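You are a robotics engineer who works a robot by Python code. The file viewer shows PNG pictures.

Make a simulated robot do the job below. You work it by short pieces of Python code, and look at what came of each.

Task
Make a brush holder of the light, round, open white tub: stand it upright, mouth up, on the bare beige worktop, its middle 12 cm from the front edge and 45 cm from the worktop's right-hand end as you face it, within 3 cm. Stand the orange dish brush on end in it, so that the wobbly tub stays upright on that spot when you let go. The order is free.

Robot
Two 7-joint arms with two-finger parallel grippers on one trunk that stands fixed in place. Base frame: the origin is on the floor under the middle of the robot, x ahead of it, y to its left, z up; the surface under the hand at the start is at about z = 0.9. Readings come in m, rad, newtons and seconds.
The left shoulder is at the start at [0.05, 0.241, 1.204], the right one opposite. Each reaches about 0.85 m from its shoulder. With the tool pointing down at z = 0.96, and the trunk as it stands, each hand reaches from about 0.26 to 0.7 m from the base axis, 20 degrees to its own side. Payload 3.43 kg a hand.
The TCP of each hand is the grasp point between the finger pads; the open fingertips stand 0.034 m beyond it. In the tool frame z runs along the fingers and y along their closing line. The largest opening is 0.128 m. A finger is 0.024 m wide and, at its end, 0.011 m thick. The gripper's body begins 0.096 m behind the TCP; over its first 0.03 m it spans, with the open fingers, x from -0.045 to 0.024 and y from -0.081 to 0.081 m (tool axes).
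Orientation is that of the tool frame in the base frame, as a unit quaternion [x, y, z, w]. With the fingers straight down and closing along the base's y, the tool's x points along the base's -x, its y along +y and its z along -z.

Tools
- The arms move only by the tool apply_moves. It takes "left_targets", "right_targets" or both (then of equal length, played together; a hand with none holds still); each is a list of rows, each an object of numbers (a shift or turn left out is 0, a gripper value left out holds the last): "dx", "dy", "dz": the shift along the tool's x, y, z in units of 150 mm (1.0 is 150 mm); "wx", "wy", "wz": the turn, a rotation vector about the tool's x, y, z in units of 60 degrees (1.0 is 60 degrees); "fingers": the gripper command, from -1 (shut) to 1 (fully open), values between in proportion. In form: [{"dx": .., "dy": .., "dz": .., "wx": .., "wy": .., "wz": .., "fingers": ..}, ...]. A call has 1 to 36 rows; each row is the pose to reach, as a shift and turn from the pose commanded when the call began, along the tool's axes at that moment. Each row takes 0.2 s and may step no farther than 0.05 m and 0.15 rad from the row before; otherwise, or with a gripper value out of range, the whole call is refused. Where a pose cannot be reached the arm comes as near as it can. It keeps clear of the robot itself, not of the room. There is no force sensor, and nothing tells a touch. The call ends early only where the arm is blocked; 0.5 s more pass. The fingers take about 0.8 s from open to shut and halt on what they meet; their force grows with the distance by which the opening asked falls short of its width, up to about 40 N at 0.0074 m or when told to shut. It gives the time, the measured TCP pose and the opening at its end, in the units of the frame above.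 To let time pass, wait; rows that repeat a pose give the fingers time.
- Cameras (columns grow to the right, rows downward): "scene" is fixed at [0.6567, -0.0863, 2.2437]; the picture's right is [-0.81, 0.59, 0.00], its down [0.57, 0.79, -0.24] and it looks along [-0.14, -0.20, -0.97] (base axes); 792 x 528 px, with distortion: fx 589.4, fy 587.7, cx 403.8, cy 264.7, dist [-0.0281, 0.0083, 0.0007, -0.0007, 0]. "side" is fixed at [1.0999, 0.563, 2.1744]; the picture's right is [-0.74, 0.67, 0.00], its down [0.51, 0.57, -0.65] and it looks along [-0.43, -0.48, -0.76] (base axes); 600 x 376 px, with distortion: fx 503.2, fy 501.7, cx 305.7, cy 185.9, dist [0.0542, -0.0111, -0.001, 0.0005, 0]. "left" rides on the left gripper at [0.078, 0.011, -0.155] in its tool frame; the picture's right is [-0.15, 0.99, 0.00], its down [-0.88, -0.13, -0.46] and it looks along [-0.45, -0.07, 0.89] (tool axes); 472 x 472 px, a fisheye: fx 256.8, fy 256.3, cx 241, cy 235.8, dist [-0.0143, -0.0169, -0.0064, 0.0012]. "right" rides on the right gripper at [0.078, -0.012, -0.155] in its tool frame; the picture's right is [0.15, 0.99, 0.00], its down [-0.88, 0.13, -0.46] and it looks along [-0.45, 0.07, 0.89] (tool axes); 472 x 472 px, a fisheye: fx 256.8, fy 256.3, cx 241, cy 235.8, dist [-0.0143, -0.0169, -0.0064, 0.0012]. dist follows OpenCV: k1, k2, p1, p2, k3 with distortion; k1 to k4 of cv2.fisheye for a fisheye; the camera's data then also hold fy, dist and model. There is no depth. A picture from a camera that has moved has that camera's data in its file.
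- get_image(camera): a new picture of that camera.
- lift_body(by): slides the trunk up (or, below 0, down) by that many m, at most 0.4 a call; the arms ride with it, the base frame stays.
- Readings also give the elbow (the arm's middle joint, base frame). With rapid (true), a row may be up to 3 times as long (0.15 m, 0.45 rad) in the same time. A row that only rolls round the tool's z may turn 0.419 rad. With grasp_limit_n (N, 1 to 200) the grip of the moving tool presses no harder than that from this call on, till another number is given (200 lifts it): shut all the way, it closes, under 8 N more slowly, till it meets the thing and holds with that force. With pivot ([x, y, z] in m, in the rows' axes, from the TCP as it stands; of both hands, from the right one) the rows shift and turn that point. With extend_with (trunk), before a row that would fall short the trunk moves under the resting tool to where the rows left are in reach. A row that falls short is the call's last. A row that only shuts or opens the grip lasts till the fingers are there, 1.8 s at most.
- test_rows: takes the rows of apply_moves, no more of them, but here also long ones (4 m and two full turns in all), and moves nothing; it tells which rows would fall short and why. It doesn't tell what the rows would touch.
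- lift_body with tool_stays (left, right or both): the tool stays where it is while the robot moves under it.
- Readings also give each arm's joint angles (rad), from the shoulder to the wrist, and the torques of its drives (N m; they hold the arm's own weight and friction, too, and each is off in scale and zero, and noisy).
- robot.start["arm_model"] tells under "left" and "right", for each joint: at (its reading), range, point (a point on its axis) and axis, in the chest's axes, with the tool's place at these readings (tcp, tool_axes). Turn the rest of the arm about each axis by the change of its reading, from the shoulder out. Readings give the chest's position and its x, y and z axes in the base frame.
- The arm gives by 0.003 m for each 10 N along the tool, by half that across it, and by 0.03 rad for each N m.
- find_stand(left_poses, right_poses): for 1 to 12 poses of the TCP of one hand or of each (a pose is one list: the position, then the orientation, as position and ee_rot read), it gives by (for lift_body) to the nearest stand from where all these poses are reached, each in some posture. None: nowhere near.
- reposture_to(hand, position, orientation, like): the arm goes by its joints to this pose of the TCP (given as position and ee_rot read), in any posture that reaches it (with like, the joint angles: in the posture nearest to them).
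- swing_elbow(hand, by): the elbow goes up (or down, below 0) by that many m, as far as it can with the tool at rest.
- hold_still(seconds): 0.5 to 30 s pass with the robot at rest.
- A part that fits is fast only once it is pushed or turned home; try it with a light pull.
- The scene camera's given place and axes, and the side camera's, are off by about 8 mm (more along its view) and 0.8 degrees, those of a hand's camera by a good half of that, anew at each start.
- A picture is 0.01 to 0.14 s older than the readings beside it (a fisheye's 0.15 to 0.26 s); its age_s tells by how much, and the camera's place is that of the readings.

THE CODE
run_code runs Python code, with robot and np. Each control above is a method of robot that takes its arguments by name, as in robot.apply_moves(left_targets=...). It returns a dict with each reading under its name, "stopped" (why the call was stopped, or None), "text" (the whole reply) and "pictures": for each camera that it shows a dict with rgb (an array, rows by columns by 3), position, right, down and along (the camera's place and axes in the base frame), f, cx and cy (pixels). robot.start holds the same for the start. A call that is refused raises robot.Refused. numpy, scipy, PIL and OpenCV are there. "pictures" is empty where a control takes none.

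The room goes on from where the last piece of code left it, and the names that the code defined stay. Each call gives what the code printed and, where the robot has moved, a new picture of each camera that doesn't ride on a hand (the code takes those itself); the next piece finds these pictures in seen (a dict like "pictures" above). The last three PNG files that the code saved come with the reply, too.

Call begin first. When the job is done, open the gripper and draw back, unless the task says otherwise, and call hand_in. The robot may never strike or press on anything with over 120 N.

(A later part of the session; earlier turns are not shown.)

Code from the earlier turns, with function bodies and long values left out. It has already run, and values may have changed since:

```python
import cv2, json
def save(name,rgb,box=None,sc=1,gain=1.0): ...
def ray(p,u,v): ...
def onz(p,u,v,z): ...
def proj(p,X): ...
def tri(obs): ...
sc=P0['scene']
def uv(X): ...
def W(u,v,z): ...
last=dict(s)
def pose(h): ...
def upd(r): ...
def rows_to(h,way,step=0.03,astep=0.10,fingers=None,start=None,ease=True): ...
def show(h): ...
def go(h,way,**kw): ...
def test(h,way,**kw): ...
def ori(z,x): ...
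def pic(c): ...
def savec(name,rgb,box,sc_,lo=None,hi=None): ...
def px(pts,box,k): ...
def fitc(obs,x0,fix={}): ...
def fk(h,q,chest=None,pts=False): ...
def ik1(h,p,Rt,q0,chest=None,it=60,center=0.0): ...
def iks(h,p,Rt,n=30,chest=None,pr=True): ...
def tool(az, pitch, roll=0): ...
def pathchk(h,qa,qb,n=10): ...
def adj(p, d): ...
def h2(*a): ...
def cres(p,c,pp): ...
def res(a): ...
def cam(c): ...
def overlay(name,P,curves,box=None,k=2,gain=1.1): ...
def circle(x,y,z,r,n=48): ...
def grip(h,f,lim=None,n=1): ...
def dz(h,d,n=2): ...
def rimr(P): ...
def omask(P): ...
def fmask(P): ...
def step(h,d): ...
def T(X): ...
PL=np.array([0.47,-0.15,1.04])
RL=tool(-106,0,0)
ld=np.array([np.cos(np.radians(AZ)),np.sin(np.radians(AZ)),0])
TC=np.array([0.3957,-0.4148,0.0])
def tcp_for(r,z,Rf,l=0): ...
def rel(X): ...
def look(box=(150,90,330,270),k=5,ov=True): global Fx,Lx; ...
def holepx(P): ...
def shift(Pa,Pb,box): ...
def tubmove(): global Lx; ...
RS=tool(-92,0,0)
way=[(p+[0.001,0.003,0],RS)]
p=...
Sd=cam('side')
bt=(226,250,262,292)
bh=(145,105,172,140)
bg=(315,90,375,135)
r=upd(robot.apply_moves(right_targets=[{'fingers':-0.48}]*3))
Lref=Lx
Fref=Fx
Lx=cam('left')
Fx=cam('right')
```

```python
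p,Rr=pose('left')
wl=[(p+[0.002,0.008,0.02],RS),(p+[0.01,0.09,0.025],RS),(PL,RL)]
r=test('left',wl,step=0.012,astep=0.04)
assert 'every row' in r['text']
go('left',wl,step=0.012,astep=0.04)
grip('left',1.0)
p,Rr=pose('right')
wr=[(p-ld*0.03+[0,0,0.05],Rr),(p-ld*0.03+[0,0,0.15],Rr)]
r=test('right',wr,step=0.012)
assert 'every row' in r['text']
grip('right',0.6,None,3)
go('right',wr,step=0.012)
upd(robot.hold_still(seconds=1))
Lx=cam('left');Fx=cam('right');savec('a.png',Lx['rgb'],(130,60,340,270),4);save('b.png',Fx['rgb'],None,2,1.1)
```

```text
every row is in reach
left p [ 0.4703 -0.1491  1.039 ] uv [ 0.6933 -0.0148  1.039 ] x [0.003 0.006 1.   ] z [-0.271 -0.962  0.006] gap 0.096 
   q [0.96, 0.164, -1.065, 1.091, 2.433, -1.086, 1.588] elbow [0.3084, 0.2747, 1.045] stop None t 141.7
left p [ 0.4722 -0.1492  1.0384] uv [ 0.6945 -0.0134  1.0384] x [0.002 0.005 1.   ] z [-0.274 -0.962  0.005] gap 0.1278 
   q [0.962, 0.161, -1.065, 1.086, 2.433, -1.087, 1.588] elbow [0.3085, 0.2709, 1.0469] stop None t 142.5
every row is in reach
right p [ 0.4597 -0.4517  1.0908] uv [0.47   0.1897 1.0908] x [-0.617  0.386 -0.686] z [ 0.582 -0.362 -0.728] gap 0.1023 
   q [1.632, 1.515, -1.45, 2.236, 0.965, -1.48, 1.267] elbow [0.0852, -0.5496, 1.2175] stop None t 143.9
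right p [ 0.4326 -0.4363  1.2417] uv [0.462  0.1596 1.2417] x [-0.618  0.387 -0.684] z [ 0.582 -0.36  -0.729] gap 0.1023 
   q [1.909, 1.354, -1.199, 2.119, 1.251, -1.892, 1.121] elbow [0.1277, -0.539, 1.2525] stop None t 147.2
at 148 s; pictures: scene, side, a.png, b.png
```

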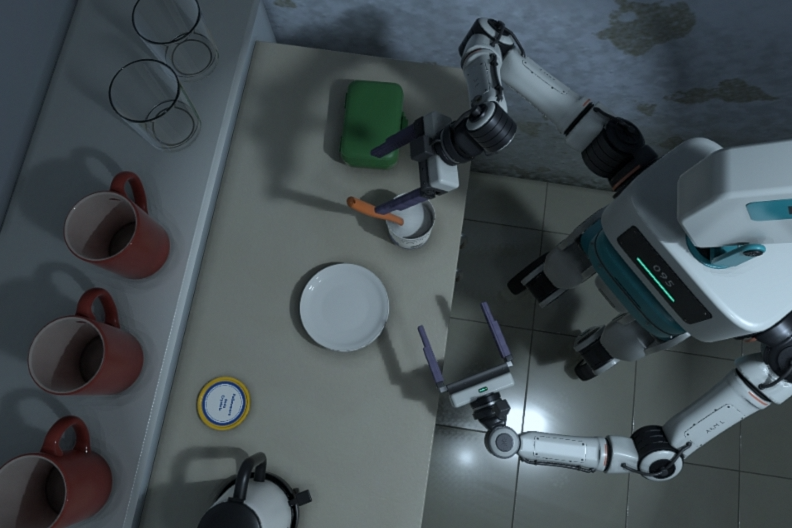

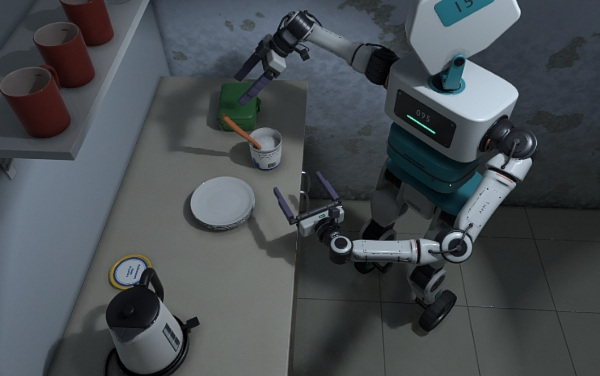

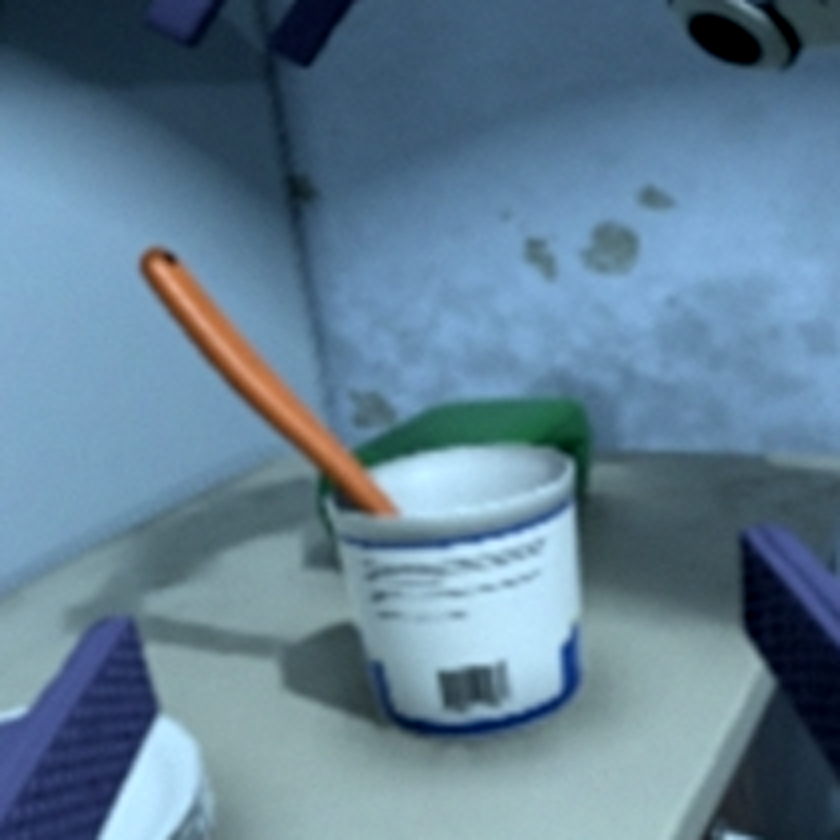

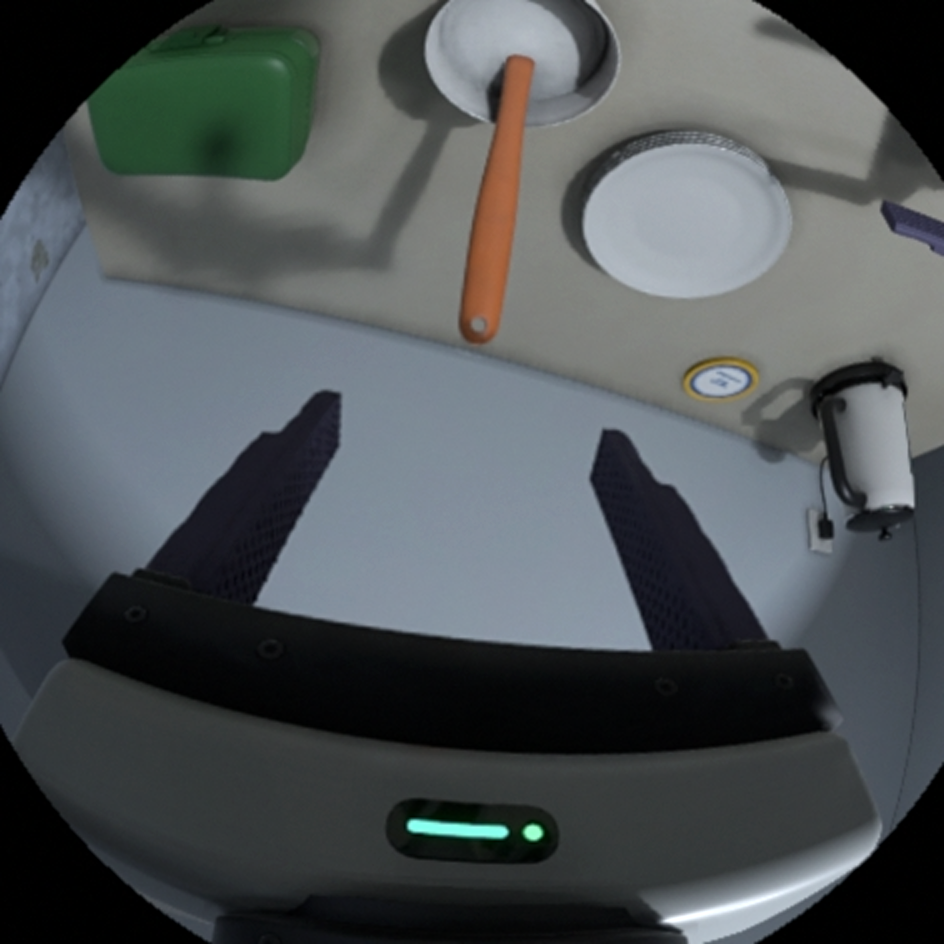

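```python
wl=[([0.48,0.10,1.10],tool(-100,25,0))]
r=test('left',wl)
if 'every row' in r['text']: go('left',wl,step=0.025,astep=0.06)
wr=[(W(0.66,0.06,1.26),tool(-15,47,180))]
r=test('right',wr)
if 'every row' in r['text']: go('right',wr,step=0.02,astep=0.05,fingers=1.0)
upd(robot.hold_still(seconds=15))
S1=cam('scene');S2=cam('side')
overlay('a.png',S1,[circle(TC[0],TC[1],1.0085,.0545),np.array([W(u,-0.004,0.9) for u in np.linspace(0,.8,20)]),np.array([W(0.002,v,0.9) for v in np.linspace(0,.58,20)])],(240,30,500,290),4,1.4)
overlay('b.png',S2,[circle(TC[0],TC[1],1.0085,.0545),circle(TC[0],TC[1],0.9,.049),np.array([W(u,-0.004,0.9) for u in np.linspace(0,.8,20)]),np.array([W(0.002,v,0.9) for v in np.linspace(0,.58,20)])],(150,60,330,240),5,1.3)
print('tub u,v',uv(TC))
for nm,box in dict(box=(335,75,412,172),plates=(297,275,392,355),lid=(192,372,255,434),kettle=(200,450,315,520)).items():
    print(nm,shift(sc,S1,box))
```

```text
every row is in reach
left p [0.4811 0.1009 1.1022] uv [ 0.8792 -0.1823  1.1022] x [-0.076 -0.413  0.908] z [-0.161 -0.893 -0.42 ] gap 0.1278 
   q [1.208, 0.826, -1.065, 1.499, 2.347, -1.302, 1.943] elbow [0.2626, 0.4545, 1.1457] stop None t 150.8
every row is in reach
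right p [ 0.502  -0.225   1.2589] uv [0.6613 0.061  1.2589] x [-0.704  0.194 -0.683] z [ 0.658 -0.183 -0.73 ] gap 0.1281 
   q [2.063, 0.789, -1.395, 1.958, 1.339, -1.806, 1.337] elbow [0.2541, -0.4454, 1.3243] stop None t 153.6
tub u,v [0.4514 0.1182 0.    ]
box [19.2  -6.41]
plates [-0.19 -0.76]
lid [ 0.   -0.01]
kettle [ 0.01 -0.  ]
at 169 s; pictures: scene, side, a.png, b.png
```

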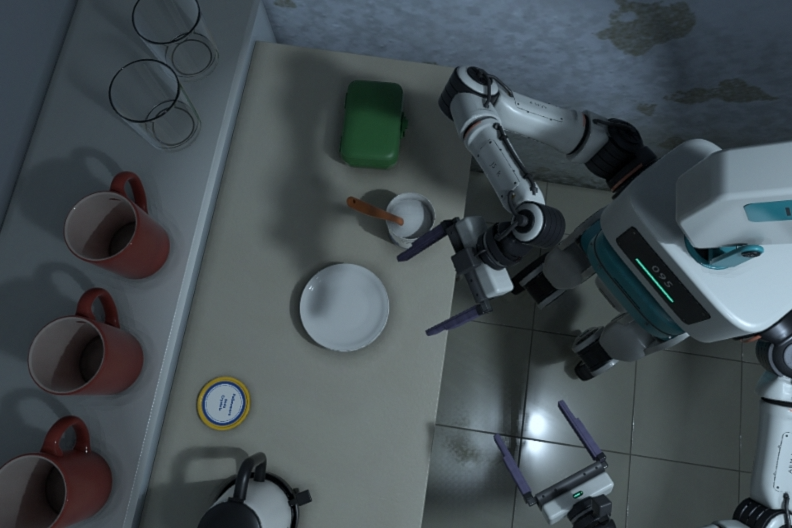

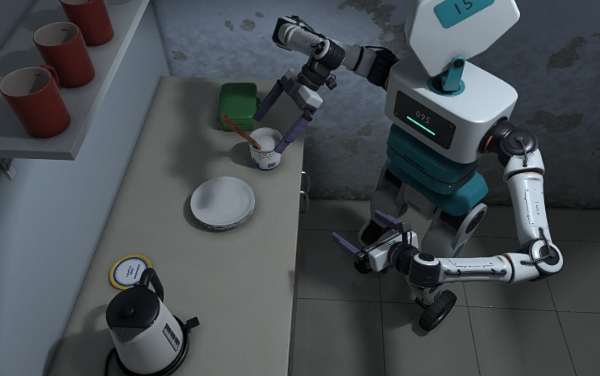

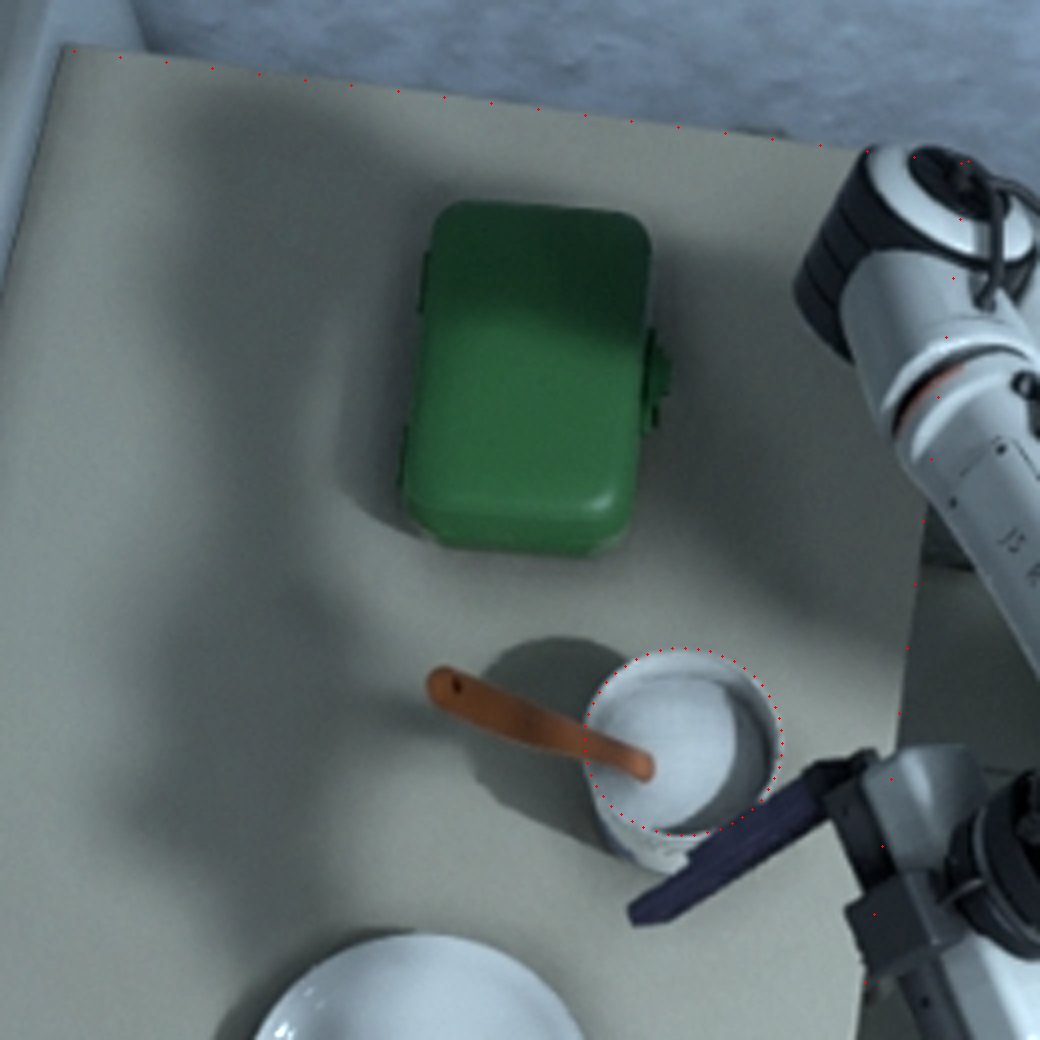

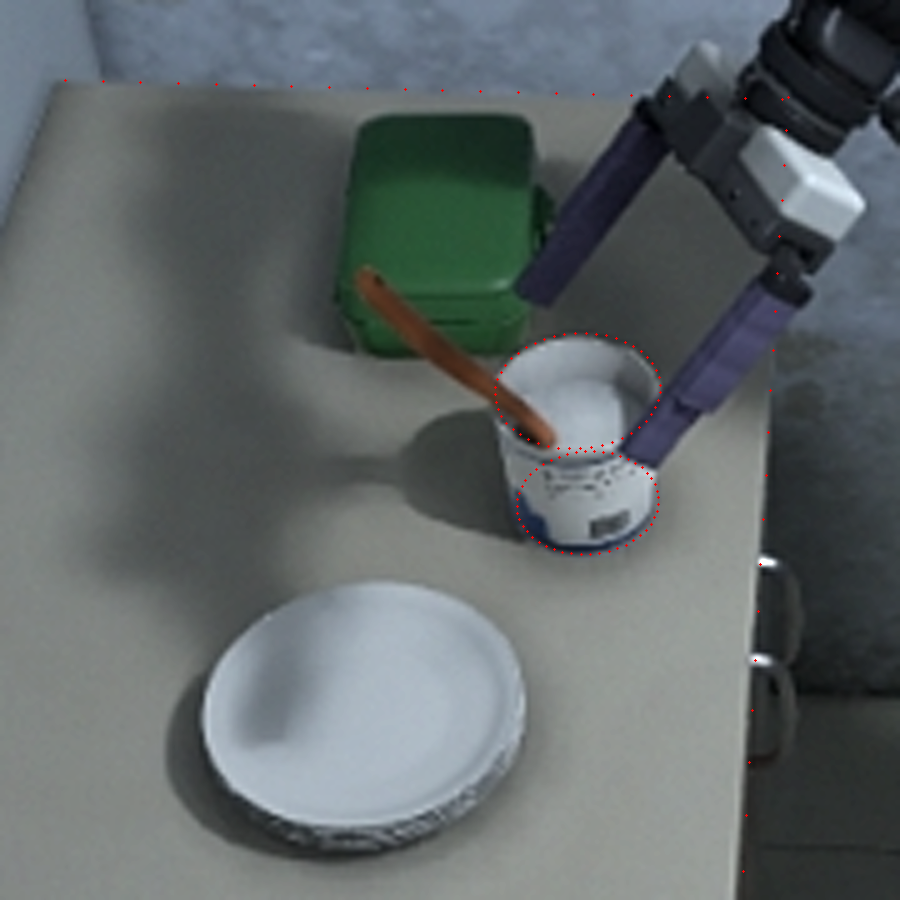

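```python
for P in (sc,S1):
    im=P['rgb'][60:190,320:425].astype(float);m=(im[...,1]>1.35*im[...,0])&(im[...,1]>1.15*im[...,2])
    m=cv2.morphologyEx(m.astype(np.uint8),cv2.MORPH_OPEN,np.ones((3,3)));ys,xs=np.nonzero(m);print(xs.min(),xs.max(),ys.min(),ys.max(),xs.mean().round(1),ys.mean().round(1))
save('a.png',np.concatenate([sc['rgb'][60:190,320:425],S1['rgb'][60:190,320:425]],1),None,4,1.5)
X,e=tri([(S1,*px([(457,685)],(240,30),4)[0]),(S2,*px([(376,279)],(150,60),5)[0])]);print(rel(X),e)
```

```text
19 87 21 108 52.6 64.3
19 87 21 108 52.3 64.8
[[0.1166 0.0013 1.1252]] [0.0012370406244822387, 0.001237040624482363]
at 169 s; pictures: a.png
```

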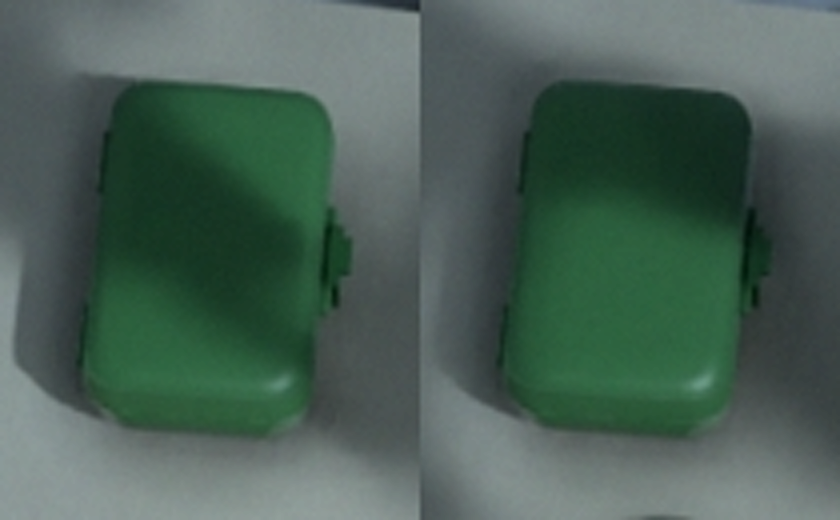

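Request:
hand_in()

```text
Handed in.
```

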